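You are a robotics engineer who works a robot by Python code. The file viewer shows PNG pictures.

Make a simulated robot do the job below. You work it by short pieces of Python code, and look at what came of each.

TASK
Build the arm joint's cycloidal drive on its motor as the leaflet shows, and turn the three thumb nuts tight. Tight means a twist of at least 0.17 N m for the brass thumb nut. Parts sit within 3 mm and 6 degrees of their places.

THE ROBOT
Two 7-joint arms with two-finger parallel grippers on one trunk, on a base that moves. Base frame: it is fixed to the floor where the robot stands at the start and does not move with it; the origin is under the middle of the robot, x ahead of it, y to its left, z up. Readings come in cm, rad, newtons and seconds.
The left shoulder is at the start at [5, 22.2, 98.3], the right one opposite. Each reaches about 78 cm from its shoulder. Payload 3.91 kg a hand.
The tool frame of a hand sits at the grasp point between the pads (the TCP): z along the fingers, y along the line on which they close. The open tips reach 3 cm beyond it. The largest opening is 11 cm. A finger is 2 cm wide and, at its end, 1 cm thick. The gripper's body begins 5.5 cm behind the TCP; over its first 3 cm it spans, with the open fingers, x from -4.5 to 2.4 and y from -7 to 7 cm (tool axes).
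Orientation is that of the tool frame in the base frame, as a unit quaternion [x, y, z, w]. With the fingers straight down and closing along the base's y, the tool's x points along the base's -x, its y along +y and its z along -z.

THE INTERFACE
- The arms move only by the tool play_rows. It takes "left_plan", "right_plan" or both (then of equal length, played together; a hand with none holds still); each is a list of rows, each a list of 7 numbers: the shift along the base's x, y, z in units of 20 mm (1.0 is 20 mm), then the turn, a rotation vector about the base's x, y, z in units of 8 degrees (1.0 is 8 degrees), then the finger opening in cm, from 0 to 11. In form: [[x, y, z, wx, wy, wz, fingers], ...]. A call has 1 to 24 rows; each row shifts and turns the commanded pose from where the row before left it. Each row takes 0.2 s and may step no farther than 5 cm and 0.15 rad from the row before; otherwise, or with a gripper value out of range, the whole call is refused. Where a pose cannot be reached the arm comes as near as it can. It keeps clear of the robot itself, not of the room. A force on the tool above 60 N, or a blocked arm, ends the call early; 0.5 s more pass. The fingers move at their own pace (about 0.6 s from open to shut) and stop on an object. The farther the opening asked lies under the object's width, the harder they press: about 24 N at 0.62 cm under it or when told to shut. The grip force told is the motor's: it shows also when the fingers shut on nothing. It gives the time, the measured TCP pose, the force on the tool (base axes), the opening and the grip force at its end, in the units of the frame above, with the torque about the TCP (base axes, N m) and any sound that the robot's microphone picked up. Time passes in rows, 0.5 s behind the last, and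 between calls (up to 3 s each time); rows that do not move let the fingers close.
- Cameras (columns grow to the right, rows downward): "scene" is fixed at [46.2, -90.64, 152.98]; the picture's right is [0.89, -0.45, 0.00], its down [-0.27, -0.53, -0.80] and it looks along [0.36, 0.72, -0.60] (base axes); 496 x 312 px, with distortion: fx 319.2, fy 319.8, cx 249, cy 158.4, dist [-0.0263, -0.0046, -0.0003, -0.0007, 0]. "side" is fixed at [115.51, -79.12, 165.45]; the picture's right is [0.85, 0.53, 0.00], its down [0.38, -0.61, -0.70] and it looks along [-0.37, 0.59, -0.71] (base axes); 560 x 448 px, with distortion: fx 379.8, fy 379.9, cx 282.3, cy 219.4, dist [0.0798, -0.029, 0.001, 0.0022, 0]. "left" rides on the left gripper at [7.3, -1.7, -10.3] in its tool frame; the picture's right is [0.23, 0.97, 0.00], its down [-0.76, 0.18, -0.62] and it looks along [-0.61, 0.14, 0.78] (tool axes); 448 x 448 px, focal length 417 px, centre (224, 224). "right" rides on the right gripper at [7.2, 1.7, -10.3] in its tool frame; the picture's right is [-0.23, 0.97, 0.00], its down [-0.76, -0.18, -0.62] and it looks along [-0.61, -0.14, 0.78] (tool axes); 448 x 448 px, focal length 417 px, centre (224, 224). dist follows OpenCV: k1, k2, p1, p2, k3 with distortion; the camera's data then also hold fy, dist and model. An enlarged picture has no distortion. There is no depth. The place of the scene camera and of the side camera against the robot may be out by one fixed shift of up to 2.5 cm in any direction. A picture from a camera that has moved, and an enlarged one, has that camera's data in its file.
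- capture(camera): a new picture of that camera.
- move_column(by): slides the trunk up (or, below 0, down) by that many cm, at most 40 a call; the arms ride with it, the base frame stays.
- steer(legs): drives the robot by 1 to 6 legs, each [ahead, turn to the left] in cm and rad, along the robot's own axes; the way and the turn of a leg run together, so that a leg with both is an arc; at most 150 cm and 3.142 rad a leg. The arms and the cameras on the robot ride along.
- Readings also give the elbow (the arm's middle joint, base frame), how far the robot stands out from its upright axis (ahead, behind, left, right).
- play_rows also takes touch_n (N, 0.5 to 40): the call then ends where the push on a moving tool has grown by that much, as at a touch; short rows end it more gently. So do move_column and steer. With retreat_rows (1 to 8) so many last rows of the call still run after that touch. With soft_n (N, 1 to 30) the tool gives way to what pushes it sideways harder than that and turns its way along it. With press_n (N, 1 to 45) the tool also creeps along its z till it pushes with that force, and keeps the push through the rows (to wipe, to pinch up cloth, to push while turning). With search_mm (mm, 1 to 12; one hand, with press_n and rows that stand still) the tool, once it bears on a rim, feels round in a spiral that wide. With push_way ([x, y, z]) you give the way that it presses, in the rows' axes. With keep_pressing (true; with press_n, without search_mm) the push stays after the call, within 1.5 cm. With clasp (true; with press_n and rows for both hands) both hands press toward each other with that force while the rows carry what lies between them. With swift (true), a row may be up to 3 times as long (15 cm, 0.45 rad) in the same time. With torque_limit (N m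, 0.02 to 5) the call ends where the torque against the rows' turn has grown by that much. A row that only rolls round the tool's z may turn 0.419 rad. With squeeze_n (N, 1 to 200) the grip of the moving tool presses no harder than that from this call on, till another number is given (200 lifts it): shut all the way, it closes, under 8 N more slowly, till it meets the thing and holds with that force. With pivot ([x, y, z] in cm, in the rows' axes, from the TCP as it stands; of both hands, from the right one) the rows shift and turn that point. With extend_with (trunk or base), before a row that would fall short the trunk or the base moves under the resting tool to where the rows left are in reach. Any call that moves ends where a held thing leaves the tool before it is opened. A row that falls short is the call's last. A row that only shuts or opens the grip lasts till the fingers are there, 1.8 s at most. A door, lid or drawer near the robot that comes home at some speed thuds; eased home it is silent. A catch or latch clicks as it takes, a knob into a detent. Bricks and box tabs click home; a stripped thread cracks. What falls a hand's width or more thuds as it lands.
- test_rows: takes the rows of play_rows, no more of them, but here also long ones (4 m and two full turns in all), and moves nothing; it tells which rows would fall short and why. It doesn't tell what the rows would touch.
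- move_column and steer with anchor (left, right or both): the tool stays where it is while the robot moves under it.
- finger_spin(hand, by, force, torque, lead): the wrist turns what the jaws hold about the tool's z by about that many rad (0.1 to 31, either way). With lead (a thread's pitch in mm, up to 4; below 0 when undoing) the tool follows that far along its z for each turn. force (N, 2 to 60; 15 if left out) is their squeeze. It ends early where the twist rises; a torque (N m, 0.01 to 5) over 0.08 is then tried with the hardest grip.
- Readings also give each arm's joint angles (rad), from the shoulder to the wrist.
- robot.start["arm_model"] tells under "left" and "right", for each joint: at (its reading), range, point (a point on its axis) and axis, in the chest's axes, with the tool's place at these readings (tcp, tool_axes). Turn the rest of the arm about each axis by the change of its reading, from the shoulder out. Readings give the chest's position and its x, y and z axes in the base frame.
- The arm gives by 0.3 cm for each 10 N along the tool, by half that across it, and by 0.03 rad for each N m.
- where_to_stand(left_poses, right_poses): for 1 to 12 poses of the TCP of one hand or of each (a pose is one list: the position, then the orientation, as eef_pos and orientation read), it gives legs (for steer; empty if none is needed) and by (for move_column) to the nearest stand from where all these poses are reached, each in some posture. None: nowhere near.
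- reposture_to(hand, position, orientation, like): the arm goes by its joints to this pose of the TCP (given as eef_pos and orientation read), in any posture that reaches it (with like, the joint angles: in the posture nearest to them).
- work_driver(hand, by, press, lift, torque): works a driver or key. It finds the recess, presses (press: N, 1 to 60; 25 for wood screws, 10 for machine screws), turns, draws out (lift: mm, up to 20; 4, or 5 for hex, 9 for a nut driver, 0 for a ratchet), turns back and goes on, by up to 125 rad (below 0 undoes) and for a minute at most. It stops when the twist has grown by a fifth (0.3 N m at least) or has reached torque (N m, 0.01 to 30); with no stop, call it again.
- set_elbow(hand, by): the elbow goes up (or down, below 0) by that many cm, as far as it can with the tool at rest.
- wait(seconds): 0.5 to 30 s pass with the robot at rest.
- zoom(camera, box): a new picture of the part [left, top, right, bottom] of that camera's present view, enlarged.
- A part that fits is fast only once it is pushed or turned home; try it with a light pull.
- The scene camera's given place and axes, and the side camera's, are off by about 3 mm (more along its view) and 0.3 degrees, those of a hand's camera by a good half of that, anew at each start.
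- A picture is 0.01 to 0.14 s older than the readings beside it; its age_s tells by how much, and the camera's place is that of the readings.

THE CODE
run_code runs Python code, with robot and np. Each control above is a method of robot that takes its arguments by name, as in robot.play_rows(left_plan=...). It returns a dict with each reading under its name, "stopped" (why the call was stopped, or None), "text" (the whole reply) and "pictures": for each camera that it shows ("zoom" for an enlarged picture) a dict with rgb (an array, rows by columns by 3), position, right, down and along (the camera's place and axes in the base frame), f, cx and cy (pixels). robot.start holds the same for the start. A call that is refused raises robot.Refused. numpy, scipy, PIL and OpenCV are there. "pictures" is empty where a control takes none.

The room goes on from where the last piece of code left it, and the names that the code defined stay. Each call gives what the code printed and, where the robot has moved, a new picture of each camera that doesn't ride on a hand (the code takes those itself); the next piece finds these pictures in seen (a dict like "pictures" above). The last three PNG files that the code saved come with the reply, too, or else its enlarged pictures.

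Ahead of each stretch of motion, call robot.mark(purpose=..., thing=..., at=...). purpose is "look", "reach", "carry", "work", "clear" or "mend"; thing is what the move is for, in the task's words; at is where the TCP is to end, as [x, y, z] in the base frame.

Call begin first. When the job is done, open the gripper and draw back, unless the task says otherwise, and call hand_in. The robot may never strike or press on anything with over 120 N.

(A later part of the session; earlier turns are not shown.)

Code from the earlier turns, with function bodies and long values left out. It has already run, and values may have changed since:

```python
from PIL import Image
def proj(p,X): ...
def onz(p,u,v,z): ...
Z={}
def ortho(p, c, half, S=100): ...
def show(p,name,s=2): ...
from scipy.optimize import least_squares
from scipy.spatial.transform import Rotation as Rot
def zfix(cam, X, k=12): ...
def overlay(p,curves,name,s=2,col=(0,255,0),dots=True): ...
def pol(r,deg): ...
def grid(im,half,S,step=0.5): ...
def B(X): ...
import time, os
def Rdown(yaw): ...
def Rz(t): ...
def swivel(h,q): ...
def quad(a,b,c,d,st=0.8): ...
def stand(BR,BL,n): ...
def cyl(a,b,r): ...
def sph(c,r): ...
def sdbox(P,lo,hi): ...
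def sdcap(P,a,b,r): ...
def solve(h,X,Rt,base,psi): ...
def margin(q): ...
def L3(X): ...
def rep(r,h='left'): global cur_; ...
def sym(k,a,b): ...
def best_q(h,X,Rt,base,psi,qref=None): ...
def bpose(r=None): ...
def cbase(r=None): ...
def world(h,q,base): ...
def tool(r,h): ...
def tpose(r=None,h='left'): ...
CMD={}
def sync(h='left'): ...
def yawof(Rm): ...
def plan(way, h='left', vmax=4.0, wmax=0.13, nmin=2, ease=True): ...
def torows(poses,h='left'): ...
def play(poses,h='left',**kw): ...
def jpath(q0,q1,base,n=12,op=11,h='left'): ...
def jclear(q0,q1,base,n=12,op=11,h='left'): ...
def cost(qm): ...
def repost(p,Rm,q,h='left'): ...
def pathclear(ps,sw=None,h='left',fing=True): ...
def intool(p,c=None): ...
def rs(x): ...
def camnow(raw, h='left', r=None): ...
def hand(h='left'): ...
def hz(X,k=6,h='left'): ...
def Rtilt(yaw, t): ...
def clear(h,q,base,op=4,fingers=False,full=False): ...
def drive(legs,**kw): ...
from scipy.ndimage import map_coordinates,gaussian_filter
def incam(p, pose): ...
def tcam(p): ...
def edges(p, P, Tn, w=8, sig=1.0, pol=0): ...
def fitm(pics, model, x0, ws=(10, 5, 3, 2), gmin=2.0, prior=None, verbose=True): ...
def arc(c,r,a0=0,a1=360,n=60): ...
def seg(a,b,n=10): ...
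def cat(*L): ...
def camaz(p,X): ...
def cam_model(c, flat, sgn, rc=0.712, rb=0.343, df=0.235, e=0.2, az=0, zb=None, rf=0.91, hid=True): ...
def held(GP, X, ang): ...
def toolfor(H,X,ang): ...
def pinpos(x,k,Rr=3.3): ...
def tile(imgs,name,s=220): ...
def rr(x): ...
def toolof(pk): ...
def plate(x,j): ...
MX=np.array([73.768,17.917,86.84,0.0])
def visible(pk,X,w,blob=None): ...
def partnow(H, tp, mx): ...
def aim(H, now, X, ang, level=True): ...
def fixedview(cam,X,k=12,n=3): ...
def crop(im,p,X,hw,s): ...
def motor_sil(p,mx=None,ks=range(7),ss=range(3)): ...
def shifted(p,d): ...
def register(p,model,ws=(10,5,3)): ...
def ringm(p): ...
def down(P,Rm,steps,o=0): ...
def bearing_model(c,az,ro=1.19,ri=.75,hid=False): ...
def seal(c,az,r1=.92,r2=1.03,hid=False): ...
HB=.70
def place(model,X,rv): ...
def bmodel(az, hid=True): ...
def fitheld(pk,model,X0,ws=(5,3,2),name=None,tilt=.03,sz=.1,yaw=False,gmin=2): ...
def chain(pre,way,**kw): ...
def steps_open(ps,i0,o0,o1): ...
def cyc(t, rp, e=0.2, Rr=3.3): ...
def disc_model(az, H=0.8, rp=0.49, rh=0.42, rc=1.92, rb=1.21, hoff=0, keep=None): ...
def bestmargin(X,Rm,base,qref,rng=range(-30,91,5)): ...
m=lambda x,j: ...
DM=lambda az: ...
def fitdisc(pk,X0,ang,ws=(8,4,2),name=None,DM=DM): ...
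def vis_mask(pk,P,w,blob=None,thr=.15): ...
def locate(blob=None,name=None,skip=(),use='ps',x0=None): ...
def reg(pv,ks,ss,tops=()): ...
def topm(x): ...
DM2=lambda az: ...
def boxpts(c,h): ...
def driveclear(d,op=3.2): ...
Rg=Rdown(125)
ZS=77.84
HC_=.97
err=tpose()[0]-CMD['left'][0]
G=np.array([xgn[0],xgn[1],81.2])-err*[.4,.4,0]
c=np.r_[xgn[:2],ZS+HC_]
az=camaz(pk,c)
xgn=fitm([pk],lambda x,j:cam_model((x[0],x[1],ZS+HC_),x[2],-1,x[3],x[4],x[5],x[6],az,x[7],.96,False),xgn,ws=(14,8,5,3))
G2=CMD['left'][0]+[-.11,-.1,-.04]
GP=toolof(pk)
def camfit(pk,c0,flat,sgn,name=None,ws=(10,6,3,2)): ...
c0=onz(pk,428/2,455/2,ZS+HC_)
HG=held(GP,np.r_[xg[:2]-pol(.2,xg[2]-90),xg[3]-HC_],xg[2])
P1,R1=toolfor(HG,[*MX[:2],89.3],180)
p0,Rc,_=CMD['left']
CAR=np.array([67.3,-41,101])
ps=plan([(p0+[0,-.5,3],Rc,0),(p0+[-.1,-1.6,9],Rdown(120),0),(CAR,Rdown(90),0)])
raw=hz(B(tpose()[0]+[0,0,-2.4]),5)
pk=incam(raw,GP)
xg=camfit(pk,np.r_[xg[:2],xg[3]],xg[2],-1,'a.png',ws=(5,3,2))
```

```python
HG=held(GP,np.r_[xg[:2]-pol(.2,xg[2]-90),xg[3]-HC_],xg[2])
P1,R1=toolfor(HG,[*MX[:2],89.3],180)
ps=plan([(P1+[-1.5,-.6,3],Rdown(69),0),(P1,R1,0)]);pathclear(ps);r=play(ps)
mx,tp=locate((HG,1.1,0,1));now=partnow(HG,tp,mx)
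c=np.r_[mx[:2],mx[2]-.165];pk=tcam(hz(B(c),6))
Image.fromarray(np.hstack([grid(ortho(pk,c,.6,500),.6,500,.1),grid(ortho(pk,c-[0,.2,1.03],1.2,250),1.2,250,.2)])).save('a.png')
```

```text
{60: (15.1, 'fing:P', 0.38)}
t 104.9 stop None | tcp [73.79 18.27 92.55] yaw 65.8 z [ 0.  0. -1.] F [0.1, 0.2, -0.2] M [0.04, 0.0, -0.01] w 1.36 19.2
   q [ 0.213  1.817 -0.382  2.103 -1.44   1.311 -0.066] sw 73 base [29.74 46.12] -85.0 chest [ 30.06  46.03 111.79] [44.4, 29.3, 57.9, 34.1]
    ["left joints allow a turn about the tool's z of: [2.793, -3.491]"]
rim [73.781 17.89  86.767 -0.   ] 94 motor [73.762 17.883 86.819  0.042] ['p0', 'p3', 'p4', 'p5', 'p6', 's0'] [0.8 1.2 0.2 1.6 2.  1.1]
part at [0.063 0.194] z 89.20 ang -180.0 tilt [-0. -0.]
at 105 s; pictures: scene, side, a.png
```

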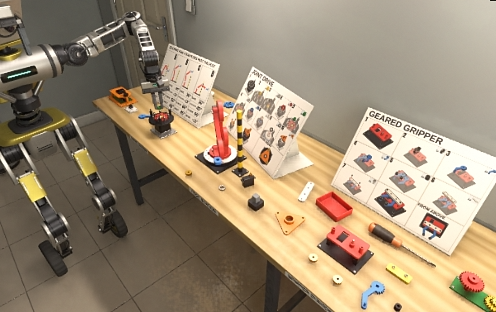

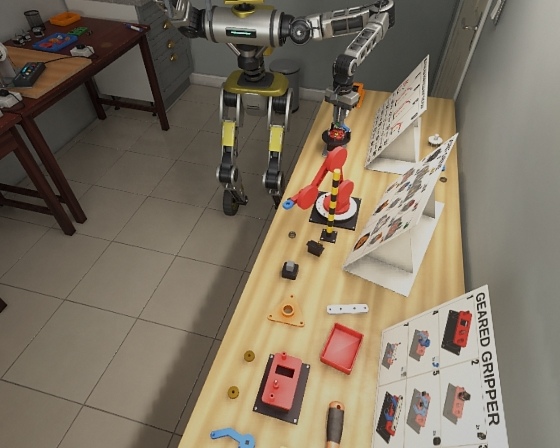

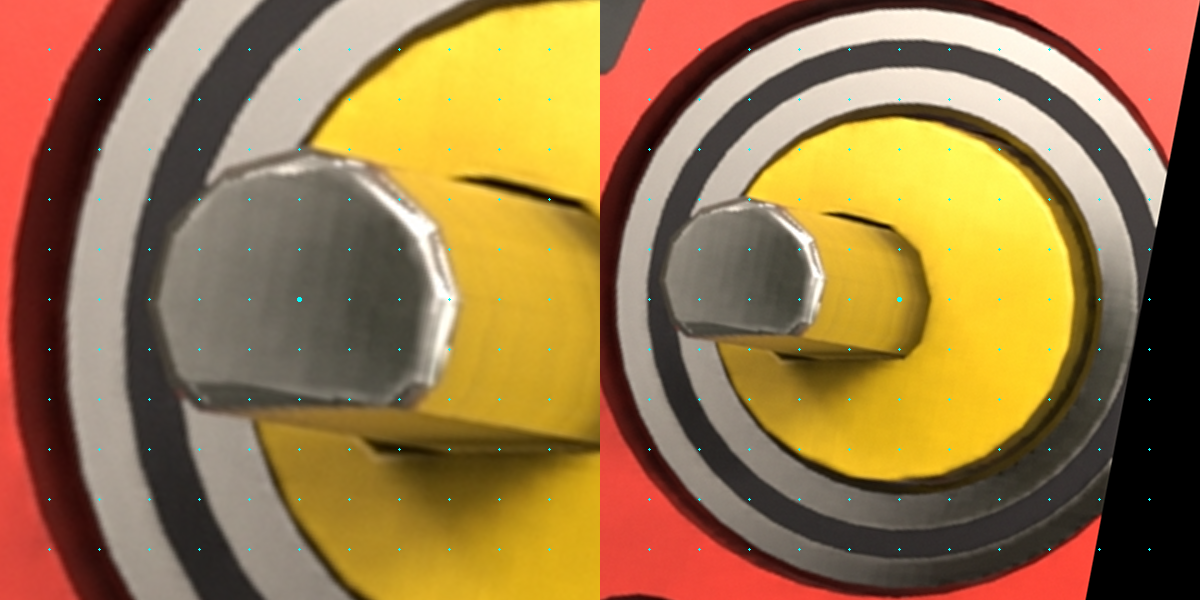

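```python
P2,R2_=aim(HG,now,[*MX[:2],87.0],180)
r=play(plan([(P2+[0,0,.9],R2_,0),(P2,R2_,0)],vmax=1.0))
mx,tp=locate((HG,1.1,0,1));now=partnow(HG,tp,mx)
```

```text
t 106.2 stop None | tcp [73.77 18.06 90.48] yaw 65.8 z [ 0.  0. -1.] F [-1.4, 0.6, -0.5] M [0.05, -0.01, -0.04] w 1.36 19.6
   q [ 0.171  1.768 -0.387  2.094 -1.503  1.292 -0.051] sw 74 base [29.74 46.12] -85.0 chest [ 30.06  46.02 111.79] [44.4, 29.3, 58.1, 34.1]
    ["left joints allow a turn about the tool's z of: [2.967, -3.491]"]
rim [73.728 17.886 86.866 -0.   ] 97 motor [73.709 17.865 86.919  0.008] ['p3', 'p4', 'p5', 'p6', 's0', 's2'] [0.6 0.7 0.6 3.1 0.9 1.9]
part at [ 0.004 -0.001] z 87.07 ang 180.0 tilt [ 0.001 -0.   ]
at 106 s; pictures: scene, side, 455_zoom.png, 457_zoom.png, 459_zoom.png
```

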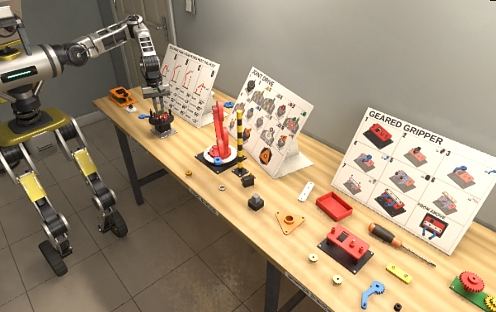

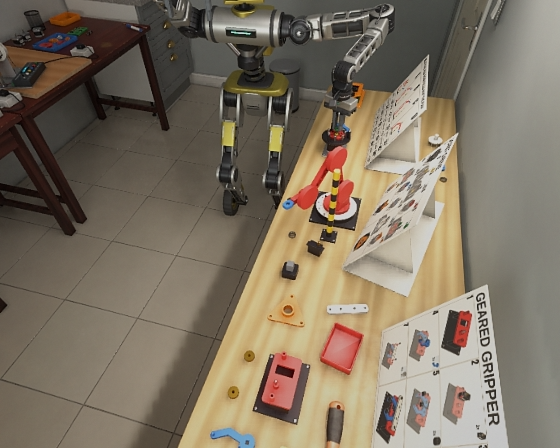

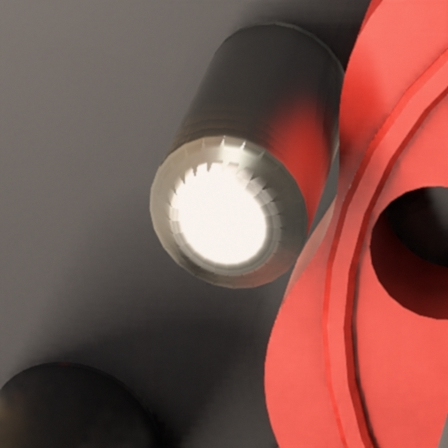

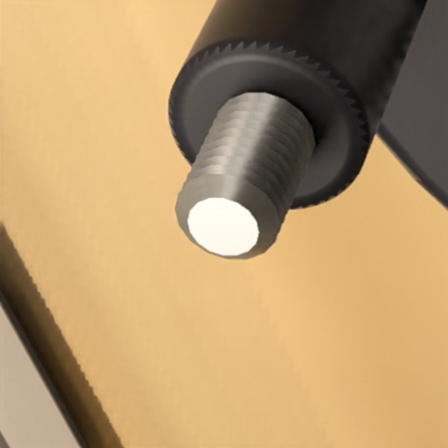

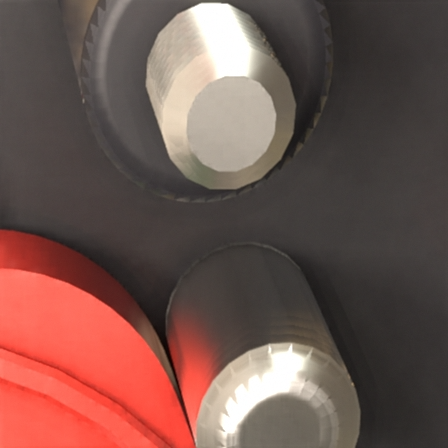

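```python
P3,R3=aim(HG,now,[*MX[:2],86.85],180,False)
r=play(down(P3,R3,[.1]*4+[.17]*3+[.1]*6),touch_n=5)
mx,tp=locate((HG,1.1,0,1));now=partnow(HG,tp,mx)
Z['t']=hz(B([*MX[:2],86.3]),3);show(Z['t'],'a.png',1)
```

```text
t 109.7 stop stopped in row 14 (left hand): the force on the tool changed by as much as was asked; the commanded pose now lies on the row's line, as far along as the tool got | tcp [73.69 18.04 89.02] yaw 65.8 z [ 0.  0. -1.] F [-0.6, 0.9, 0.9] M [-0.01, 0.01, -0.01] w 1.36 18.8
   q [ 0.148  1.742 -0.398  2.089 -1.541  1.274 -0.042] sw 74 base [29.74 46.12] -85.0 chest [ 30.06  46.03 111.78] [44.4, 29.3, 58.2, 34.1]
    ["left joints allow a turn about the tool's z of: [2.967, -2.967]", "stopped in row 14 (left hand): the force on the tool changed by as much as was asked; the commanded pose now lies on the row's line, as far along as the tool got"]
rim [73.72  17.918 86.823 -0.   ] 98 motor [73.701 17.904 86.862  0.098] ['p3', 'p4', 'p5', 'p6', 's0', 's2'] [0.4 0.7 0.5 1.9 1.2 4.4]
part at [-0.008  0.006] z 85.67 ang 179.9 tilt [0.    0.001]
at 110 s; pictures: scene, side, a.png
```

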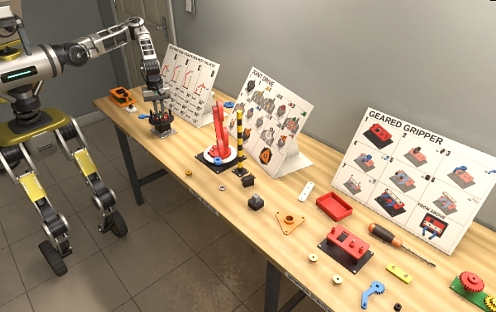

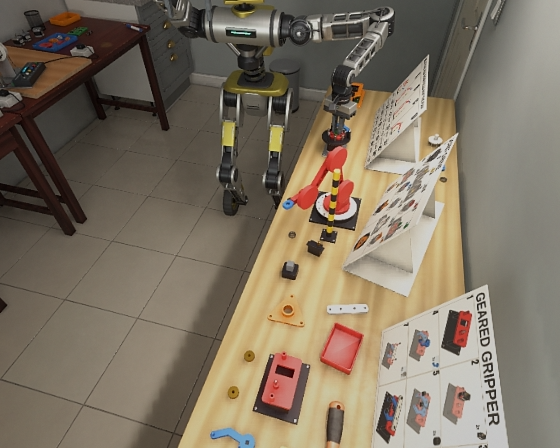

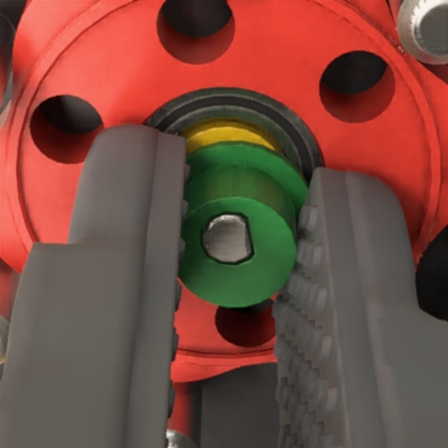

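```python
pv=fixedview('side',[114.3,10.2,78.55]);az=camaz(pv,[114.3,10.2]);xC=fitm([pv],lambda x,j:cat(arc((x[0],x[1],78.55),1.18,az+100,az+260,30),arc((x[0],x[1],77.88),1.2,az-60,az+60,20)),[114.35,10.1],ws=(6,3,2))
overlay(pv,[arc((*xC,78.55),1.18,n=40)[0]],None).crop((400,300,720,600)).save('a.png')
def Rlean(yaw,la,lb):
    # la, lb: lean of the wrist toward +a, +b (deg)
    return Rot.from_rotvec(np.radians([-lb,la,0])).as_matrix()@Rdown(yaw)
def evalg(X,tipz,v,a0,op):
    b0,zc,sw,yaw,la,lb=v;Rm=Rlean(yaw,la,lb);P=np.array([X[0],X[1],tipz])-3.0*Rm[:,2];base=(a0,b0,np.radians(-87),zc)
    q=best_q('left',P,Rm,base,sw,np.array([0,1.9,-1.5,1,0,.8,0]))
    if q is None or q[0]>1.5:return -9,None,None
    c=clear('left',q,base,op,True);return min(c[0],25*(margin(q)-.03),12*(q[3]-.45)),c,q
rng=np.random.default_rng(0)
def search(X,tipz,a0,op,lean,yaws,n=700):
    best=[]
    lo=np.array([X[1]-25,108,-25,yaws[0],-lean,-lean]);hi=np.array([X[1]+15,123.5,30,yaws[1],lean,lean])
    for i in range(n):
        v=lo+(hi-lo)*rng.random(6) if i<n//3 else np.clip(best[rng.integers(min(3,len(best)))][1]+(hi-lo)*.07*rng.standard_normal(6),lo,hi)
        s,c,q=evalg(X,tipz,v,a0,op);best.append((s-.02*np.hypot(v[4],v[5]),v,c,q));best.sort(key=lambda t:-t[0]);best=best[:5]
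    s,v,c,q=best[0];print(a0,lean,'%.1f'%s,v.round(0),c and (round(c[0],1),c[1]),None if q is None else q.round(2));return v
t0=time.time()
for n_,X,tz,op in(('C',xC,78.1,3.6),('blue',(112.1,17.3),78.3,6.6),('fl',(111,32),80.8,2.6)):
    print(n_)
    for a0 in(39,41.5):
        for lean in(0.01,8):search(X,tz,a0,op,lean,(20,340),450)
print(time.time()-t0)
```

```text
fit [114.363   9.887] n 50 med 0.09
C
39 0.01 1.3 [ 13. 117.   1. 340.  -0.  -0.] (1.3, 'fore:P') [-0.44  1.65 -1.12  0.79 -0.02  0.86  2.79]
39 8 2.3 [ -3. 111. -23.  92.  -6.  -6.] (2.4, 'fore:J') [ 0.17  1.8  -2.15  0.95  0.45  0.8  -2.01]
41.5 0.01 2.1 [ 13. 113.  -9.  31.  -0.  -0.] (2.1, 'fore:P') [-0.36  1.88 -1.35  1.1   0.22  0.77 -2.74]
41.5 8 2.5 [ 13. 121.   2.  20.  -3.  -0.] (2.5, 'hand:wall') [-0.27  1.66 -1.26  1.   -0.08  0.6  -2.76]
blue
39 0.01 1.3 [ 22. 119.  -1.  56.  -0.  -0.] (1.3, 'fore:P') [-0.58  1.7  -1.    0.94  0.02  0.74 -2.17]
39 8 1.3 [ 18. 119.  -0. 293.   3.  -1.] (1.4, 'fore:P') [-0.04  1.63 -1.53  0.84 -0.03  0.85  1.95]
41.5 0.01 2.4 [ 21. 122.  -1. 340.  -0.  -0.] (2.4, 'fore:P') [-0.63  1.68 -0.95  1.04  0.02  0.62  2.78]
41.5 8 2.8 [ 21. 120.   6. 340.   6.   2.] (2.9, 'fore:P') [ 0.17  1.65 -1.64  0.93 -0.1   0.82  2.81]
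fl
39 0.01 2.6 [ 35. 124.   1. 102.   0.   0.] (2.6, 'fore:P') [-0.39  1.66 -1.17  0.97 -0.02  0.68 -1.37]
39 8 3.1 [ 38. 121.   5. 335.   8.   2.] (3.2, 'fore:P') [-0.65  1.64 -0.83  0.79 -0.07  0.96  2.74]
41.5 0.01 3.3 [ 35. 124.   1. 340.  -0.   0.] (3.3, 'fore:P') [-0.24  1.72 -1.32  1.14 -0.02  0.57  2.79]
41.5 8 4.1 [ 37. 121.   0. 329.   5.   0.] (4.2, 'fore:P') [-0.39  1.75 -1.17  1.07  0.    0.76  2.62]
17.59822154045105
at 110 s; pictures: a.png
```

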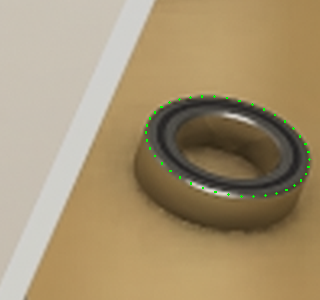

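```python
p0,Rc,_=CMD['left'];UP=np.array([p0[0]+2,p0[1]+3,103.5])
robot.mark(purpose='clear',thing='green cam',at=L3(B(UP)))
pre=[(p0,Rc,2.2),(p0+[0,0,.8],Rc,2.2),(p0+[0,0,2.4],Rc,2.2)]
ps=steps_open(chain(pre,[(p0+[0,0,6],Rc,3.6),(UP,Rdown(55),3.6)]),4,2.2,3.6);r=play(ps)
robot.mark(purpose='reach',thing='bearing',at=L3(B([*xC,81.1])))
r=rep(robot.move_column(by=6.2));sync()
pv=fixedview('side',[*MX[:2],86.5]);crop(overlay(pv,[],None,3),pv,[*MX[:2],86],300,3).save('a.png')
def simlegs(b,legs,n=20):
    b=np.array(b,float);o=[b.copy()]
    for d,t in legs:
        for i in range(n):
            b[:2]+=d/n*np.array([np.cos(b[2]+t/n/2),np.sin(b[2]+t/n/2)]);b[2]+=t/n;o.append(b.copy())
    return np.array(o)
def scurve(goal,back=False):
    b=bpose();g=np.array([goal[0],goal[1],np.radians(goal[2])]);L=np.hypot(*(g[:2]-b[:2]))*(-1 if back else 1)
    mk=lambda x:[[x[0],x[1]],[x[0],g[2]-b[2]-x[1]]]
    s=least_squares(lambda x:simlegs(b,mk(x))[-1,:2]-g[:2],[L/2,0]);legs=mk(s.x);tr=simlegs(b,legs)
    hip=max(p[0]+x*np.cos(p[2])-17*np.sin(p[2]) for p in tr for x in(-11,7));print(np.round(legs,3),'hip max a',round(hip,1));return legs,tr
legs,tr=scurve((40.6,13,-88));q=np.array(cur_['left_joint angles']);print(min(clear('left',q,(*p,cbase()[3]),3.6,True) for p in tr))
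```

```text
t 112.0 stop None | tcp [ 75.61  20.89 103.46] yaw 55.2 z [-0.002 -0.007 -1.   ] F [0.0, -0.6, -0.1] M [-0.02, 0.0, -0.02] w 3.58 0.1
   q [ 0.513  2.025 -0.414  2.065 -1.157  1.501 -0.426] sw 75 base [29.74 46.12] -85.0 chest [ 30.07  46.02 111.79] [44.4, 29.3, 56.1, 34.1]
    ["left joints allow a turn about the tool's z of: [2.618, -3.665]"]
t 113.4 stop None | tcp [ 75.55  20.93 109.76] yaw 55.2 z [-0.002 -0.007 -1.   ] F [-0.4, 0.2, 0.3] M [-0.02, 0.0, -0.04] w 3.58 0.1
   q [ 0.513  2.023 -0.417  2.065 -1.159  1.501 -0.424] sw 75 base [29.74 46.12] -85.0 chest [ 30.07  45.93 118.13] [44.5, 29.3, 56.1, 34.1]
[[17.622  0.484]
 [17.622 -0.537]] hip max a 58.1
(4.427608841453683, 'fing:toy')
at 113 s; pictures: scene, side, a.png
```

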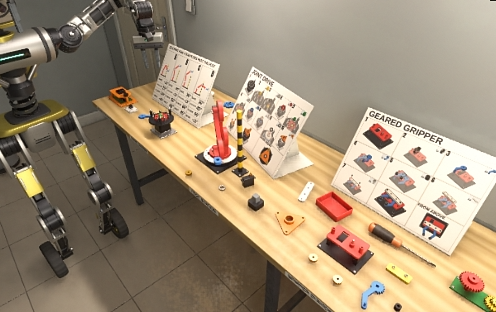

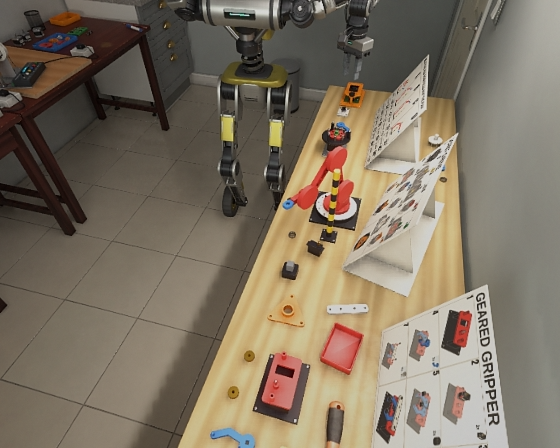

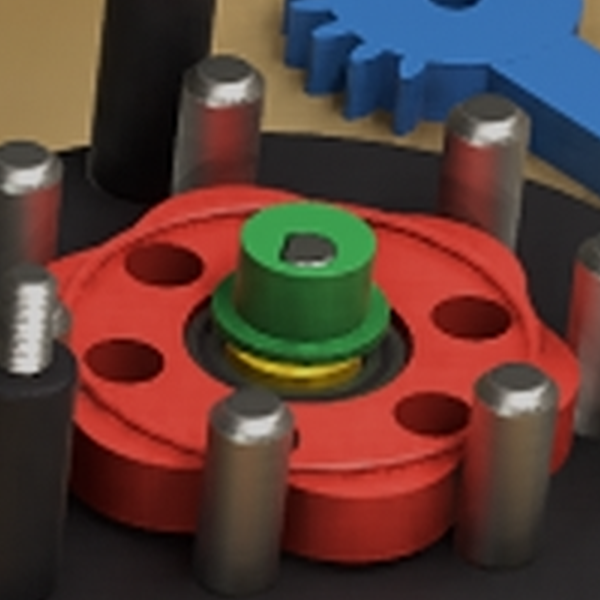

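```python
r=drive(legs);print(r['text'].split('\n')[-2:])
Z['t']=zfix('side',B([58,13,80]),4);show(Z['t'],'a.png',1)
```

```text
t 117.0 stop None | tcp [ 84.73 -14.61 109.68] yaw 51.5 z [-0.004 -0.001 -1.   ] F [-0.1, 0.4, -1.4] M [-0.02, 0.01, -0.02] w 3.58 0.0
   q [ 0.51   2.021 -0.412  2.063 -1.157  1.506 -0.424] sw 75 base [40.83 13.09] -88.4 chest [ 40.88  13.02 118.01] [44.5, 29.3, 56.1, 34.0]
['chest axes: [[0.3052, -0.9523, -0.0003], [0.9523, 0.3052, 0.0], [0.0001, -0.0003, 1.0]]', 'stops so far: 1']
at 117 s; pictures: scene, side, a.png
```

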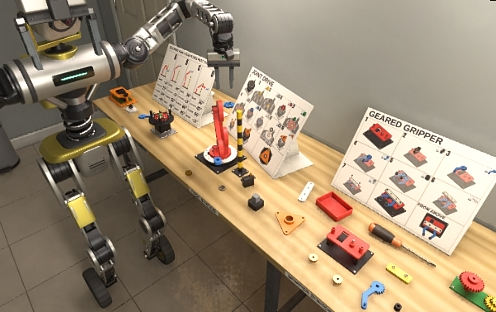

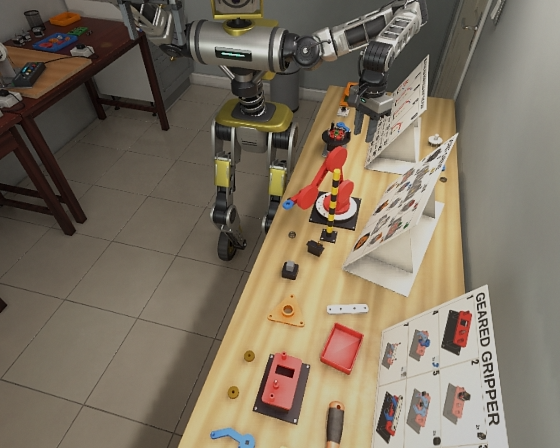

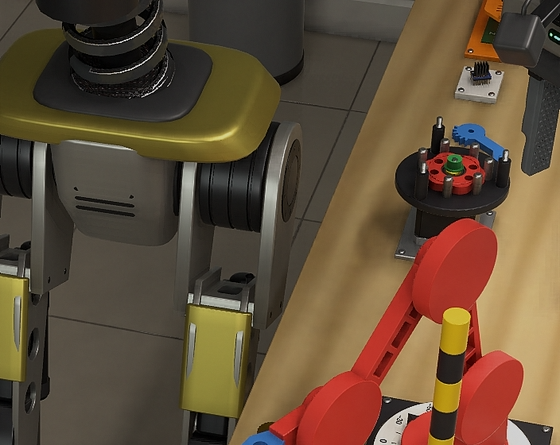

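```python
base=cbase();q0=np.array(cur_['left_joint angles']);XC=np.array([114.33,10.05,81.13])
for H_ in((111,9,108),(111,9,111),(112,9,114)):
  for sw in(0,10):
    q1=best_q('left',H_,Rdown(35),base,sw,np.array([0,2.2,-1.4,1.2,0,1.2,-2.5]))
    if q1 is None:print(H_,sw,None);continue
    print(H_,sw,q1.round(2),{k:round(float(v),1) for k,v in jpath(q0,q1,base).items()},jclear(q0,q1,base,30,op=3.6))
for yaw in(25,35,45):
  for sw in(-8,0,8,15):
    o=[]
    for z in(105,100,95,90,85,81.13):
        q=best_q('left',[XC[0]-min(1.5,(z-81.13)*.2),XC[1],z],Rdown(yaw),base,sw,np.array([0,2,-1.4,1.2,0,1.2,-2.5]));o.append('   -   ' if q is None else '%4.1f %s'%clear('left',q,base,3.6,True))
    print(yaw,sw,' | '.join(o),None if q is None else q.round(2))
```

```text
(111, 9, 108) 0 [-0.02  2.41 -1.54  1.33  0.    1.08 -2.54] {'tilt': 25.0, 'dev': 7.6, 'sink': 6.7, 'len': 39.6} (2.2073375395907773, 'fing:J')
(111, 9, 108) 10 [ 0.12  2.4  -1.5   1.33 -0.19  1.09 -2.42] {'tilt': 20.4, 'dev': 6.6, 'sink': 5.7, 'len': 38.6} (1.7932503423817965, 'fing:J')
(111, 9, 111) 0 [-0.02  2.45 -1.55  1.29  0.    1.16 -2.54] {'tilt': 24.9, 'dev': 7.6, 'sink': 6.9, 'len': 39.6} (2.6774214532860627, 'fing:P')
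(111, 9, 111) 10 [ 0.12  2.44 -1.49  1.29 -0.18  1.17 -2.42] {'tilt': 20.4, 'dev': 6.6, 'sink': 5.9, 'len': 38.6} (2.7967485079776124, 'fing:J')
(112, 9, 114) 0 [-0.02  2.44 -1.54  1.17  0.    1.27 -2.54] {'tilt': 25.2, 'dev': 7.9, 'sink': 6.0, 'len': 40.8} (3.057255158836839, 'fing:P')
(112, 9, 114) 10 [ 0.11  2.44 -1.48  1.17 -0.17  1.28 -2.44] {'tilt': 20.9, 'dev': 6.9, 'sink': 4.9, 'len': 39.7} (3.0627258445054544, 'fing:J')
25 -8  3.5 hand:wall |  3.5 hand:wall |  3.5 hand:wall |  3.5 hand:wall |  2.8 hand:wall |  2.0 hand:wall [-0.49  1.7  -1.21  0.93  0.19  0.77 -2.82]
25 0  3.5 hand:wall |  3.5 hand:wall |  3.5 hand:wall |  3.5 hand:wall |  2.8 hand:wall |  2.0 hand:wall [ 0.    1.69 -1.57  0.93  0.    0.76 -2.73]
25 8  3.5 hand:wall |  3.5 hand:wall |  3.5 hand:wall |  3.5 hand:wall |  2.8 hand:wall |  2.0 hand:wall [ 0.49  1.7  -1.93  0.93 -0.19  0.77 -2.64]
25 15  3.5 hand:wall |  3.5 hand:wall |  3.5 hand:wall |  3.5 hand:wall |  2.8 hand:wall |  2.0 hand:wall [ 0.83  1.73 -2.15  0.93 -0.35  0.78 -2.57]
35 -8  3.4 hand:wall |  3.4 hand:wall |  3.4 hand:wall |  3.0 cam:J |  2.5 cam:J |  1.9 hand:wall [-0.49  1.7  -1.21  0.93  0.19  0.77 -2.65]
35 0  3.4 hand:wall |  3.4 hand:wall |  3.4 hand:wall |  3.0 cam:J |  2.5 cam:J |  1.9 hand:wall [ 0.    1.69 -1.57  0.93  0.    0.76 -2.56]
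35 8  3.4 hand:wall |  3.4 hand:wall |  3.4 hand:wall |  3.0 cam:J |  2.5 cam:J |  1.9 hand:wall [ 0.49  1.7  -1.93  0.93 -0.19  0.77 -2.47]
35 15  3.4 hand:wall |  3.4 hand:wall |  3.4 hand:wall |  3.0 cam:J |  2.5 cam:J |  1.9 hand:wall [ 0.83  1.73 -2.15  0.93 -0.35  0.78 -2.39]
45 -8  3.0 hand:wall |  3.0 hand:wall |  3.0 hand:wall |  2.0 cam:J |  2.2 cam:J |  1.5 hand:wall [-0.49  1.7  -1.21  0.93  0.19  0.77 -2.48]
45 0  3.0 hand:wall |  3.0 hand:wall |  3.0 hand:wall |  2.0 cam:J |  2.2 cam:J |  1.5 hand:wall [ 0.    1.69 -1.57  0.93  0.    0.76 -2.38]
45 8  3.0 hand:wall |  3.0 hand:wall |  3.0 hand:wall |  2.0 cam:J |  2.2 cam:J |  1.5 hand:wall [ 0.49  1.7  -1.93  0.93 -0.19  0.77 -2.29]
45 15  3.0 hand:wall |  3.0 hand:wall |  3.0 hand:wall |  2.0 cam:J |  2.2 cam:J |  1.5 hand:wall [ 0.83  1.73 -2.15  0.93 -0.35  0.78 -2.22]
at 117 s; pictures: none, as the robot has not moved
```

```python
H_=np.array([112.3,9.8,108.5]);Rg=Rdown(30)
ps=plan([((100,-2,110.3),Rdown(40),3.6),(H_,Rg,3.6)]);ps=steps_open(ps,0,3.6,3.6);pathclear(ps,(45,60,75));t=robot.test_rows(left_plan=torows(ps))['text'];print(t);assert t.startswith('every')
r=play(ps)
r=rep(robot.set_elbow(hand='left',by=20))
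p=hand();show(p,'a.png')
```

```text
{45: (4.1, 'fing:P', 0.07), 60: (4.1, 'fing:P', 0.18), 75: (4.1, 'fing:P', 0.26)}
every row is in reach
t 120.3 stop None | tcp [112.36  10.02 108.48] yaw 30.1 z [-0.     0.004 -1.   ] F [0.8, -0.2, 0.6] M [0.01, -0.04, 0.01] w 3.58 0.0
   q [ 1.023  2.253 -1.285  1.23  -1.204  1.545 -2.053] sw 72 base [40.84 13.05] -88.4 chest [ 40.88  13.02 118.01] [44.4, 29.3, 76.2, 34.1]
    ["left joints allow a turn about the tool's z of: [0.873, -6.109]"]
t 122.2 stop None | tcp [112.38  10.   108.5 ] yaw 30.1 z [-0.     0.004 -1.   ] F [0.2, -0.4, 0.4] M [-0.01, -0.01, 0.03] w 3.58 0.0
   q [ 0.059  2.363 -1.55   1.232 -0.086  1.133 -2.592] sw 4 base [40.84 13.05] -88.4 chest [ 40.78  13.02 118.26] [44.5, 29.3, 76.2, 34.1]
at 122 s; pictures: scene, side, a.png
```

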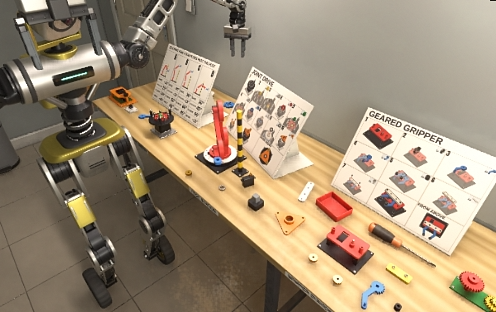

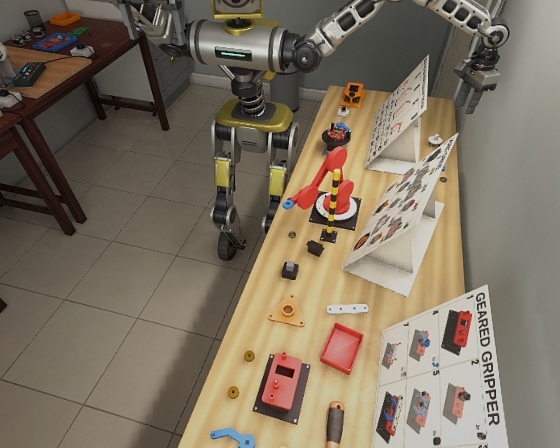

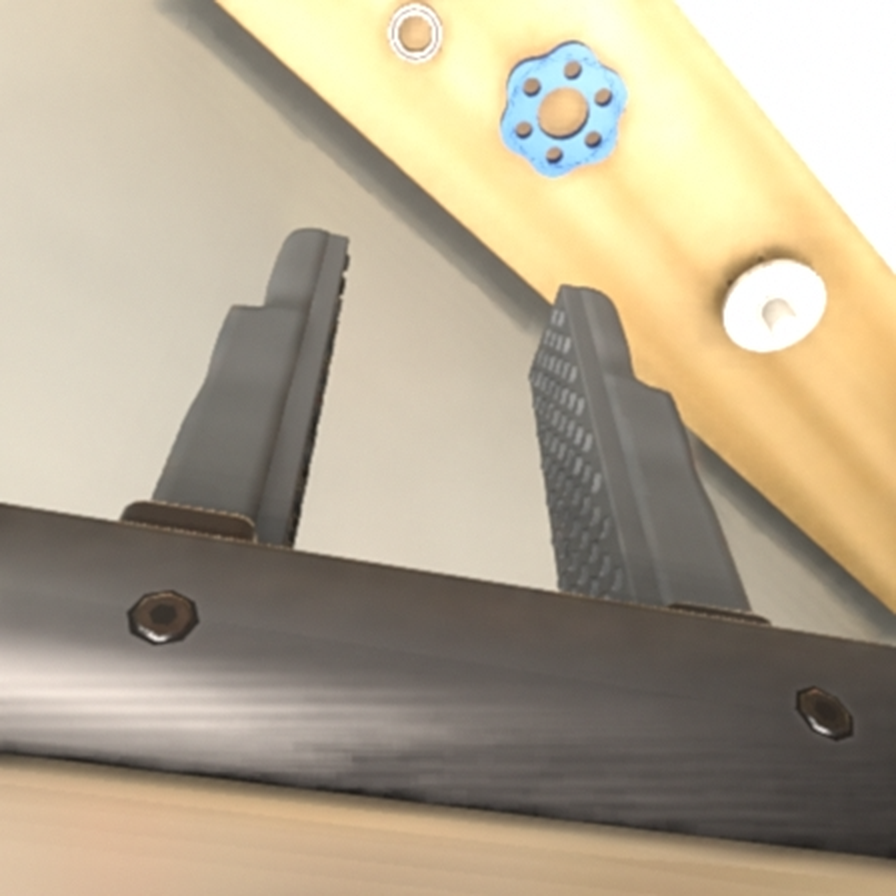

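```python
pw=tcam(p);cC=onz(pw,415/2,33/2,ZS+.7);cB=onz(pw,563/2,112/2,ZS+.785);cF=onz(pw,775/2,305/2,80.2);print(cC,cB,cF,onz(pw,680/2,0,77.84),onz(pw,895/2,262/2,77.84))
Z['blue1']=tcam(hz(B(cB),5));Z['fl1']=tcam(hz(B(cF),6))
Image.fromarray(np.hstack([grid(ortho(Z['blue1'],cB,3.5,80),3.5,80),grid(ortho(Z['fl1'],cF,3.5,80),3.5,80)])).save('a.png')
XC=np.array([cC[0],cC[1],81.13])
ps=plan([(np.array([112.8,XC[1],93]),Rg,3.6),(XC+[-.4,0,4],Rg,3.6)],vmax=3.2);ps=steps_open(ps,0,3.6,3.6);pathclear(ps,(-10,4,15));t=robot.test_rows(left_plan=torows(ps))['text'];print(t);assert t.startswith('every')
r=play(ps);print(clear('left',np.array(r['left_joint angles']),cbase(),3.6,True,True))
pk=tcam(hz(B(cC),5));Image.fromarray(grid(ortho(pk,cC,1.8,120),1.8,120)).save('b.png')
Z['t']=zfix('scene',B([105,10,100]),4);show(Z['t'],'c.png')
```

```text
[114.274  10.024  78.54 ] [112.038  17.268  78.625] [110.762  32.091  80.2  ] [105.436  17.674  77.84 ] [105.162  36.177  77.84 ]
{-10: (2.5, 'hand:wall', 0.22), 4: (2.5, 'hand:wall', 0.22), 15: (2.5, 'hand:wall', 0.22)}
every row is in reach
t 124.6 stop None | tcp [113.97  10.02  85.28] yaw 30.1 z [-0.002  0.002 -1.   ] F [0.8, -0.4, 1.0] M [0.02, 0.0, 0.0] w 3.58 0.1
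   q [ 0.108  1.82  -1.63   1.044 -0.077  0.778 -2.602] sw 3 base [40.84 13.05] -88.4 chest [ 40.7   13.04 118.19] [44.4, 29.3, 77.9, 34.0]
    ["left joints allow a turn about the tool's z of: [0.524, -5.934]"]
{'hand:wall': 2.5, 'cam:J': 3.0, 'fore:P': 5.0, 'wrist:J': 6.7}
at 125 s; pictures: scene, side, a.png, b.png, c.png
```

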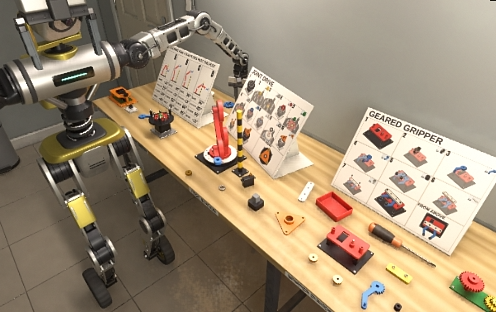

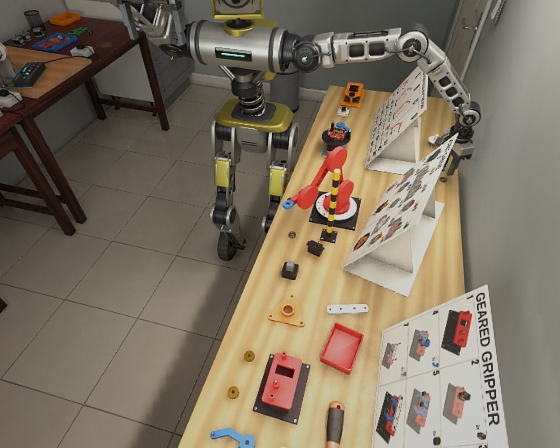

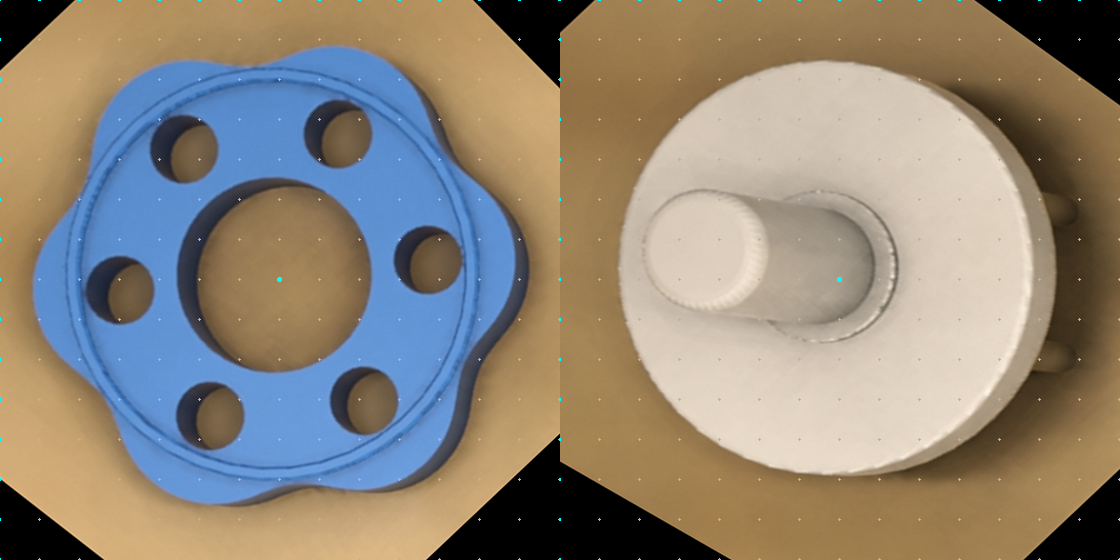

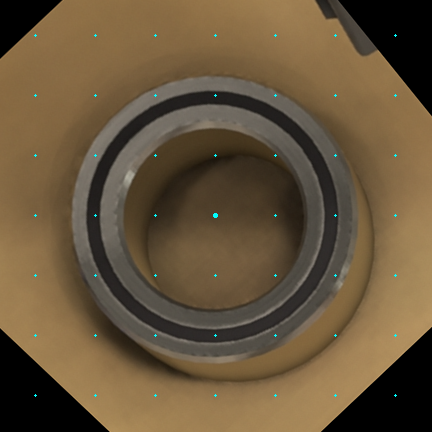

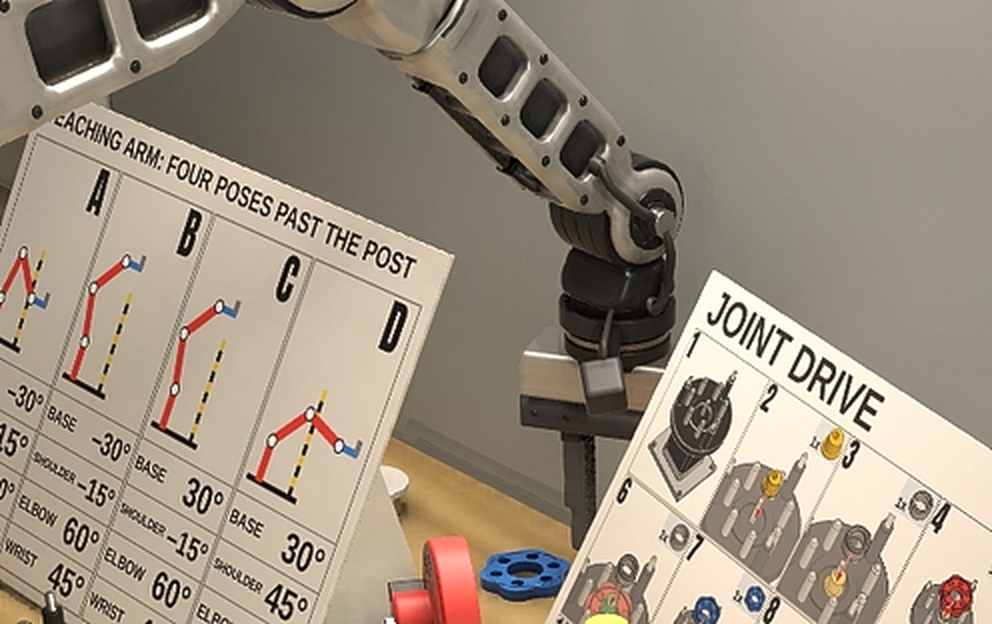

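```python
err=tpose()[0]-CMD['left'][0];print(err)
G=np.array([114.25,10.05,81.13])-err*.5
ps=plan([(G+[0,0,1.5],Rg,3.6),(G,Rg,3.6)],vmax=1.4);ps=steps_open(ps,0,3.6,3.6);pathclear(ps);r=play(ps)
def bmodel(az,hid=True):
    top=(0,0,HB);L=[arc(top,r_,az+a0,az+a1,24) for r_ in(.937,1.044) for a0,a1 in(((-60,90),(100,255)) if hid else((0,175),(180,355)))]
    L+=[arc((0,0,.04),1.199,az-50,az+60,30),arc((0,0,.04),.75,az+135,az+225,24),arc((0,0,HB-.04),.75,az-50,az+50,24),arc((0,0,HB-.04),1.199,az+130,az+230,24)]
    return cat(*L)
def coarse(p,M,rng=30,step=1):
    im=gaussian_filter(np.asarray(p['rgb']).astype(np.float32),(1.2,1.2,0));q=proj(p,M[0]);t=proj(p,M[0]+1e-3*M[1])-q;t/=np.linalg.norm(t,axis=1)[:,None];n=np.stack([t[:,1],-t[:,0]],1)
    gy,gx=np.gradient(im,axis=(0,1));sh=np.stack(np.meshgrid(np.arange(-rng,rng+1,step),np.arange(-rng,rng+1,step)),-1).reshape(-1,2)
    Q=np.round(q[None]+sh[:,None]).astype(int);Q[...,0]=Q[...,0].clip(0,im.shape[1]-1);Q[...,1]=Q[...,1].clip(0,im.shape[0]-1)
    g=np.linalg.norm(gx[Q[...,1],Q[...,0]]*n[None,:,0,None]+gy[Q[...,1],Q[...,0]]*n[None,:,1,None],axis=2);return sh[np.sqrt(g).mean(1).argmax()]
def fitbearing(pk,X0,hid,name=None,rng=40):
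    X0=np.array(X0,float);M=bmodel(camaz(pk,X0),hid);d=coarse(pk,place(M,X0,[0,0,0]),rng);X1=onz(pk,*(proj(pk,X0)+d),X0[2])
    return fitheld(pk,M,X1,ws=(4,3,2),name=name)
pk=tcam(hz(B([114.25,10.05,78.5]),4));xh=fitbearing(pk,[114.25,10.05,ZS],False,'a.png');print(toolof(pk)[0],xh[:3]-toolof(pk)[0])
```

```text
[ 0.098 -0.003  0.15 ]
{3: (2.2, 'hand:wall', 0.39)}
t 126.0 stop None | tcp [114.22  10.16  81.08] yaw 30.1 z [-0.002  0.002 -1.   ] F [0.5, -0.5, -0.4] M [0.0, 0.01, 0.0] w 3.58 0.1
   q [ 0.119  1.688 -1.662  0.925 -0.044  0.768 -2.621] sw 2 base [40.84 13.05] -88.4 chest [ 40.7   13.04 118.19] [44.4, 29.3, 78.1, 34.0]
    ["left joints allow a turn about the tool's z of: [0.349, -5.76]"]
fit [114.291  10.096  77.804  -0.003  -0.001  -0.   ] n 202 med 0.32
[114.253  10.16   81.093] [ 0.038 -0.064 -3.289]
at 126 s; pictures: scene, side, a.png
```

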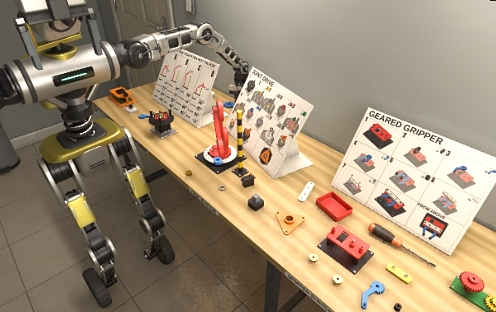

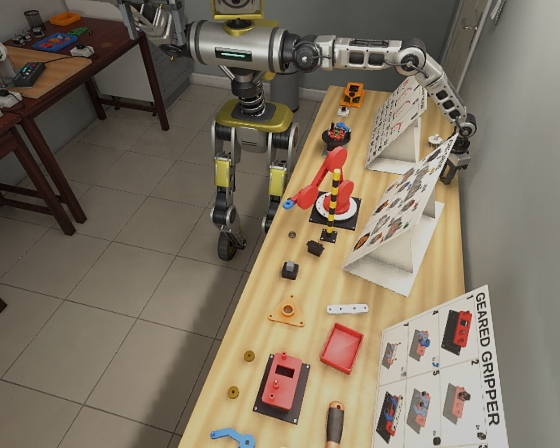

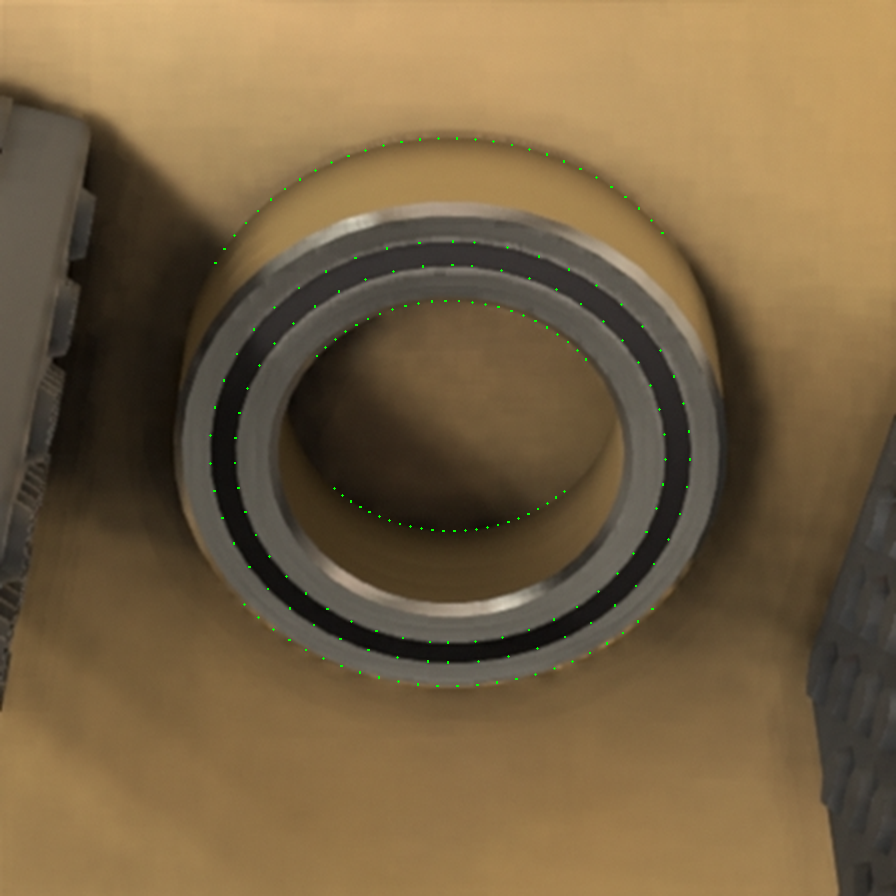

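```python
r=play([(CMD['left'][0],Rg,0)],squeeze_n=20);assert 2.1<cur_['left_gripper_width']<2.5
pk=tcam(hz(B([114.25,10.05,78.5]),4));GP=toolof(pk);xh=fitbearing(pk,xh[:3],True)
CG=MX[:2]+[0,.2]
robot.mark(purpose='carry',thing='bearing',at=L3(B([*CG,89.1])))
b=cbase();Dv=36;sh=np.array([np.cos(b[2]),np.sin(b[2]),0])*Dv;bb=(b[0]-sh[0],b[1]-sh[1],b[2],b[3]);print(bestmargin([*CG,89],Rdown(90),bb,None))
CAR=np.r_[CG,109.8]+sh;p0=CMD['left'][0]
ps=plan([(p0+[-.4,0,3],Rg,0),((112.8,10,93),Rg,0),((111.5,9,108),Rg,0),((100,1,111),Rdown(52),0),(CAR,Rdown(90),0)],vmax=4.3,wmax=.14)
print(len(ps),[a.round(0) for a,b_,c in ps[7:14]]);pathclear(ps[:10],(0,10));pathclear(ps[9:],(20,45,70));t=robot.test_rows(left_plan=torows(ps[:24]))['text'];print(t);assert t.startswith('every')
r=play(ps)
raw=hz(B(tpose()[0]+[0,0,-2.5]),4);pk=incam(raw,GP);xh=fitbearing(pk,xh[:3],True,'a.png',10)
HBr=held(GP,xh[:3],yawof(GP[1]));print(HBr[0])
```

```text
t 127.1 stop None | tcp [114.22  10.16  81.08] yaw 30.1 z [-0.002  0.002 -1.   ] F [0.3, -0.3, 0.8] M [-0.01, -0.01, 0.0] w 2.33 18.1
   q [ 0.117  1.688 -1.662  0.923 -0.044  0.766 -2.621] sw 2 base [40.84 13.05] -88.4 chest [ 40.7   13.04 118.19] [44.4, 29.3, 78.1, 34.0]
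    ["left joints allow a turn about the tool's z of: [0.349, -5.76]"]
fit [114.266  10.19   77.795   0.004  -0.003  -0.   ] n 202 med 0.25
(0.34, 45, array([-0.74,  2.17,  0.09,  2.18, -1.58,  0.73,  0.85]))
20 [array([111.,   9., 108.]), array([109.,   7., 110.]), array([105.,   4., 111.]), array([101.,   2., 111.]), array([ 98.,  -1., 111.]), array([ 94.,  -3., 111.]), array([ 91.,  -5., 111.])]
{0: (2.4, 'hand:wall', -1), 10: (2.4, 'hand:wall', -1)}
{20: (99, '', -1), 45: (2.3, 'fing:toy', -1), 70: (2.3, 'fing:toy', 0.17)}
every row is in reach
t 131.8 stop None | tcp [ 74.74 -17.78 109.83] yaw 90.1 z [-0.002 -0.001 -1.   ] F [0.5, 0.0, 0.0] M [0.0, 0.03, 0.01] w 2.31 17.9
   q [ 0.012  2.304  0.016  2.173 -0.918  1.201  0.449] sw 52 base [40.84 13.05] -88.4 chest [ 40.78  13.02 118.09] [44.5, 29.3, 51.7, 34.0]
    ["left joints allow a turn about the tool's z of: [3.665, -2.618]"]
fit [114.229  10.163  77.837   0.003  -0.002   0.   ] n 202 med 0.27
[0.017 0.011 3.257]
at 132 s; pictures: scene, side, a.png
```

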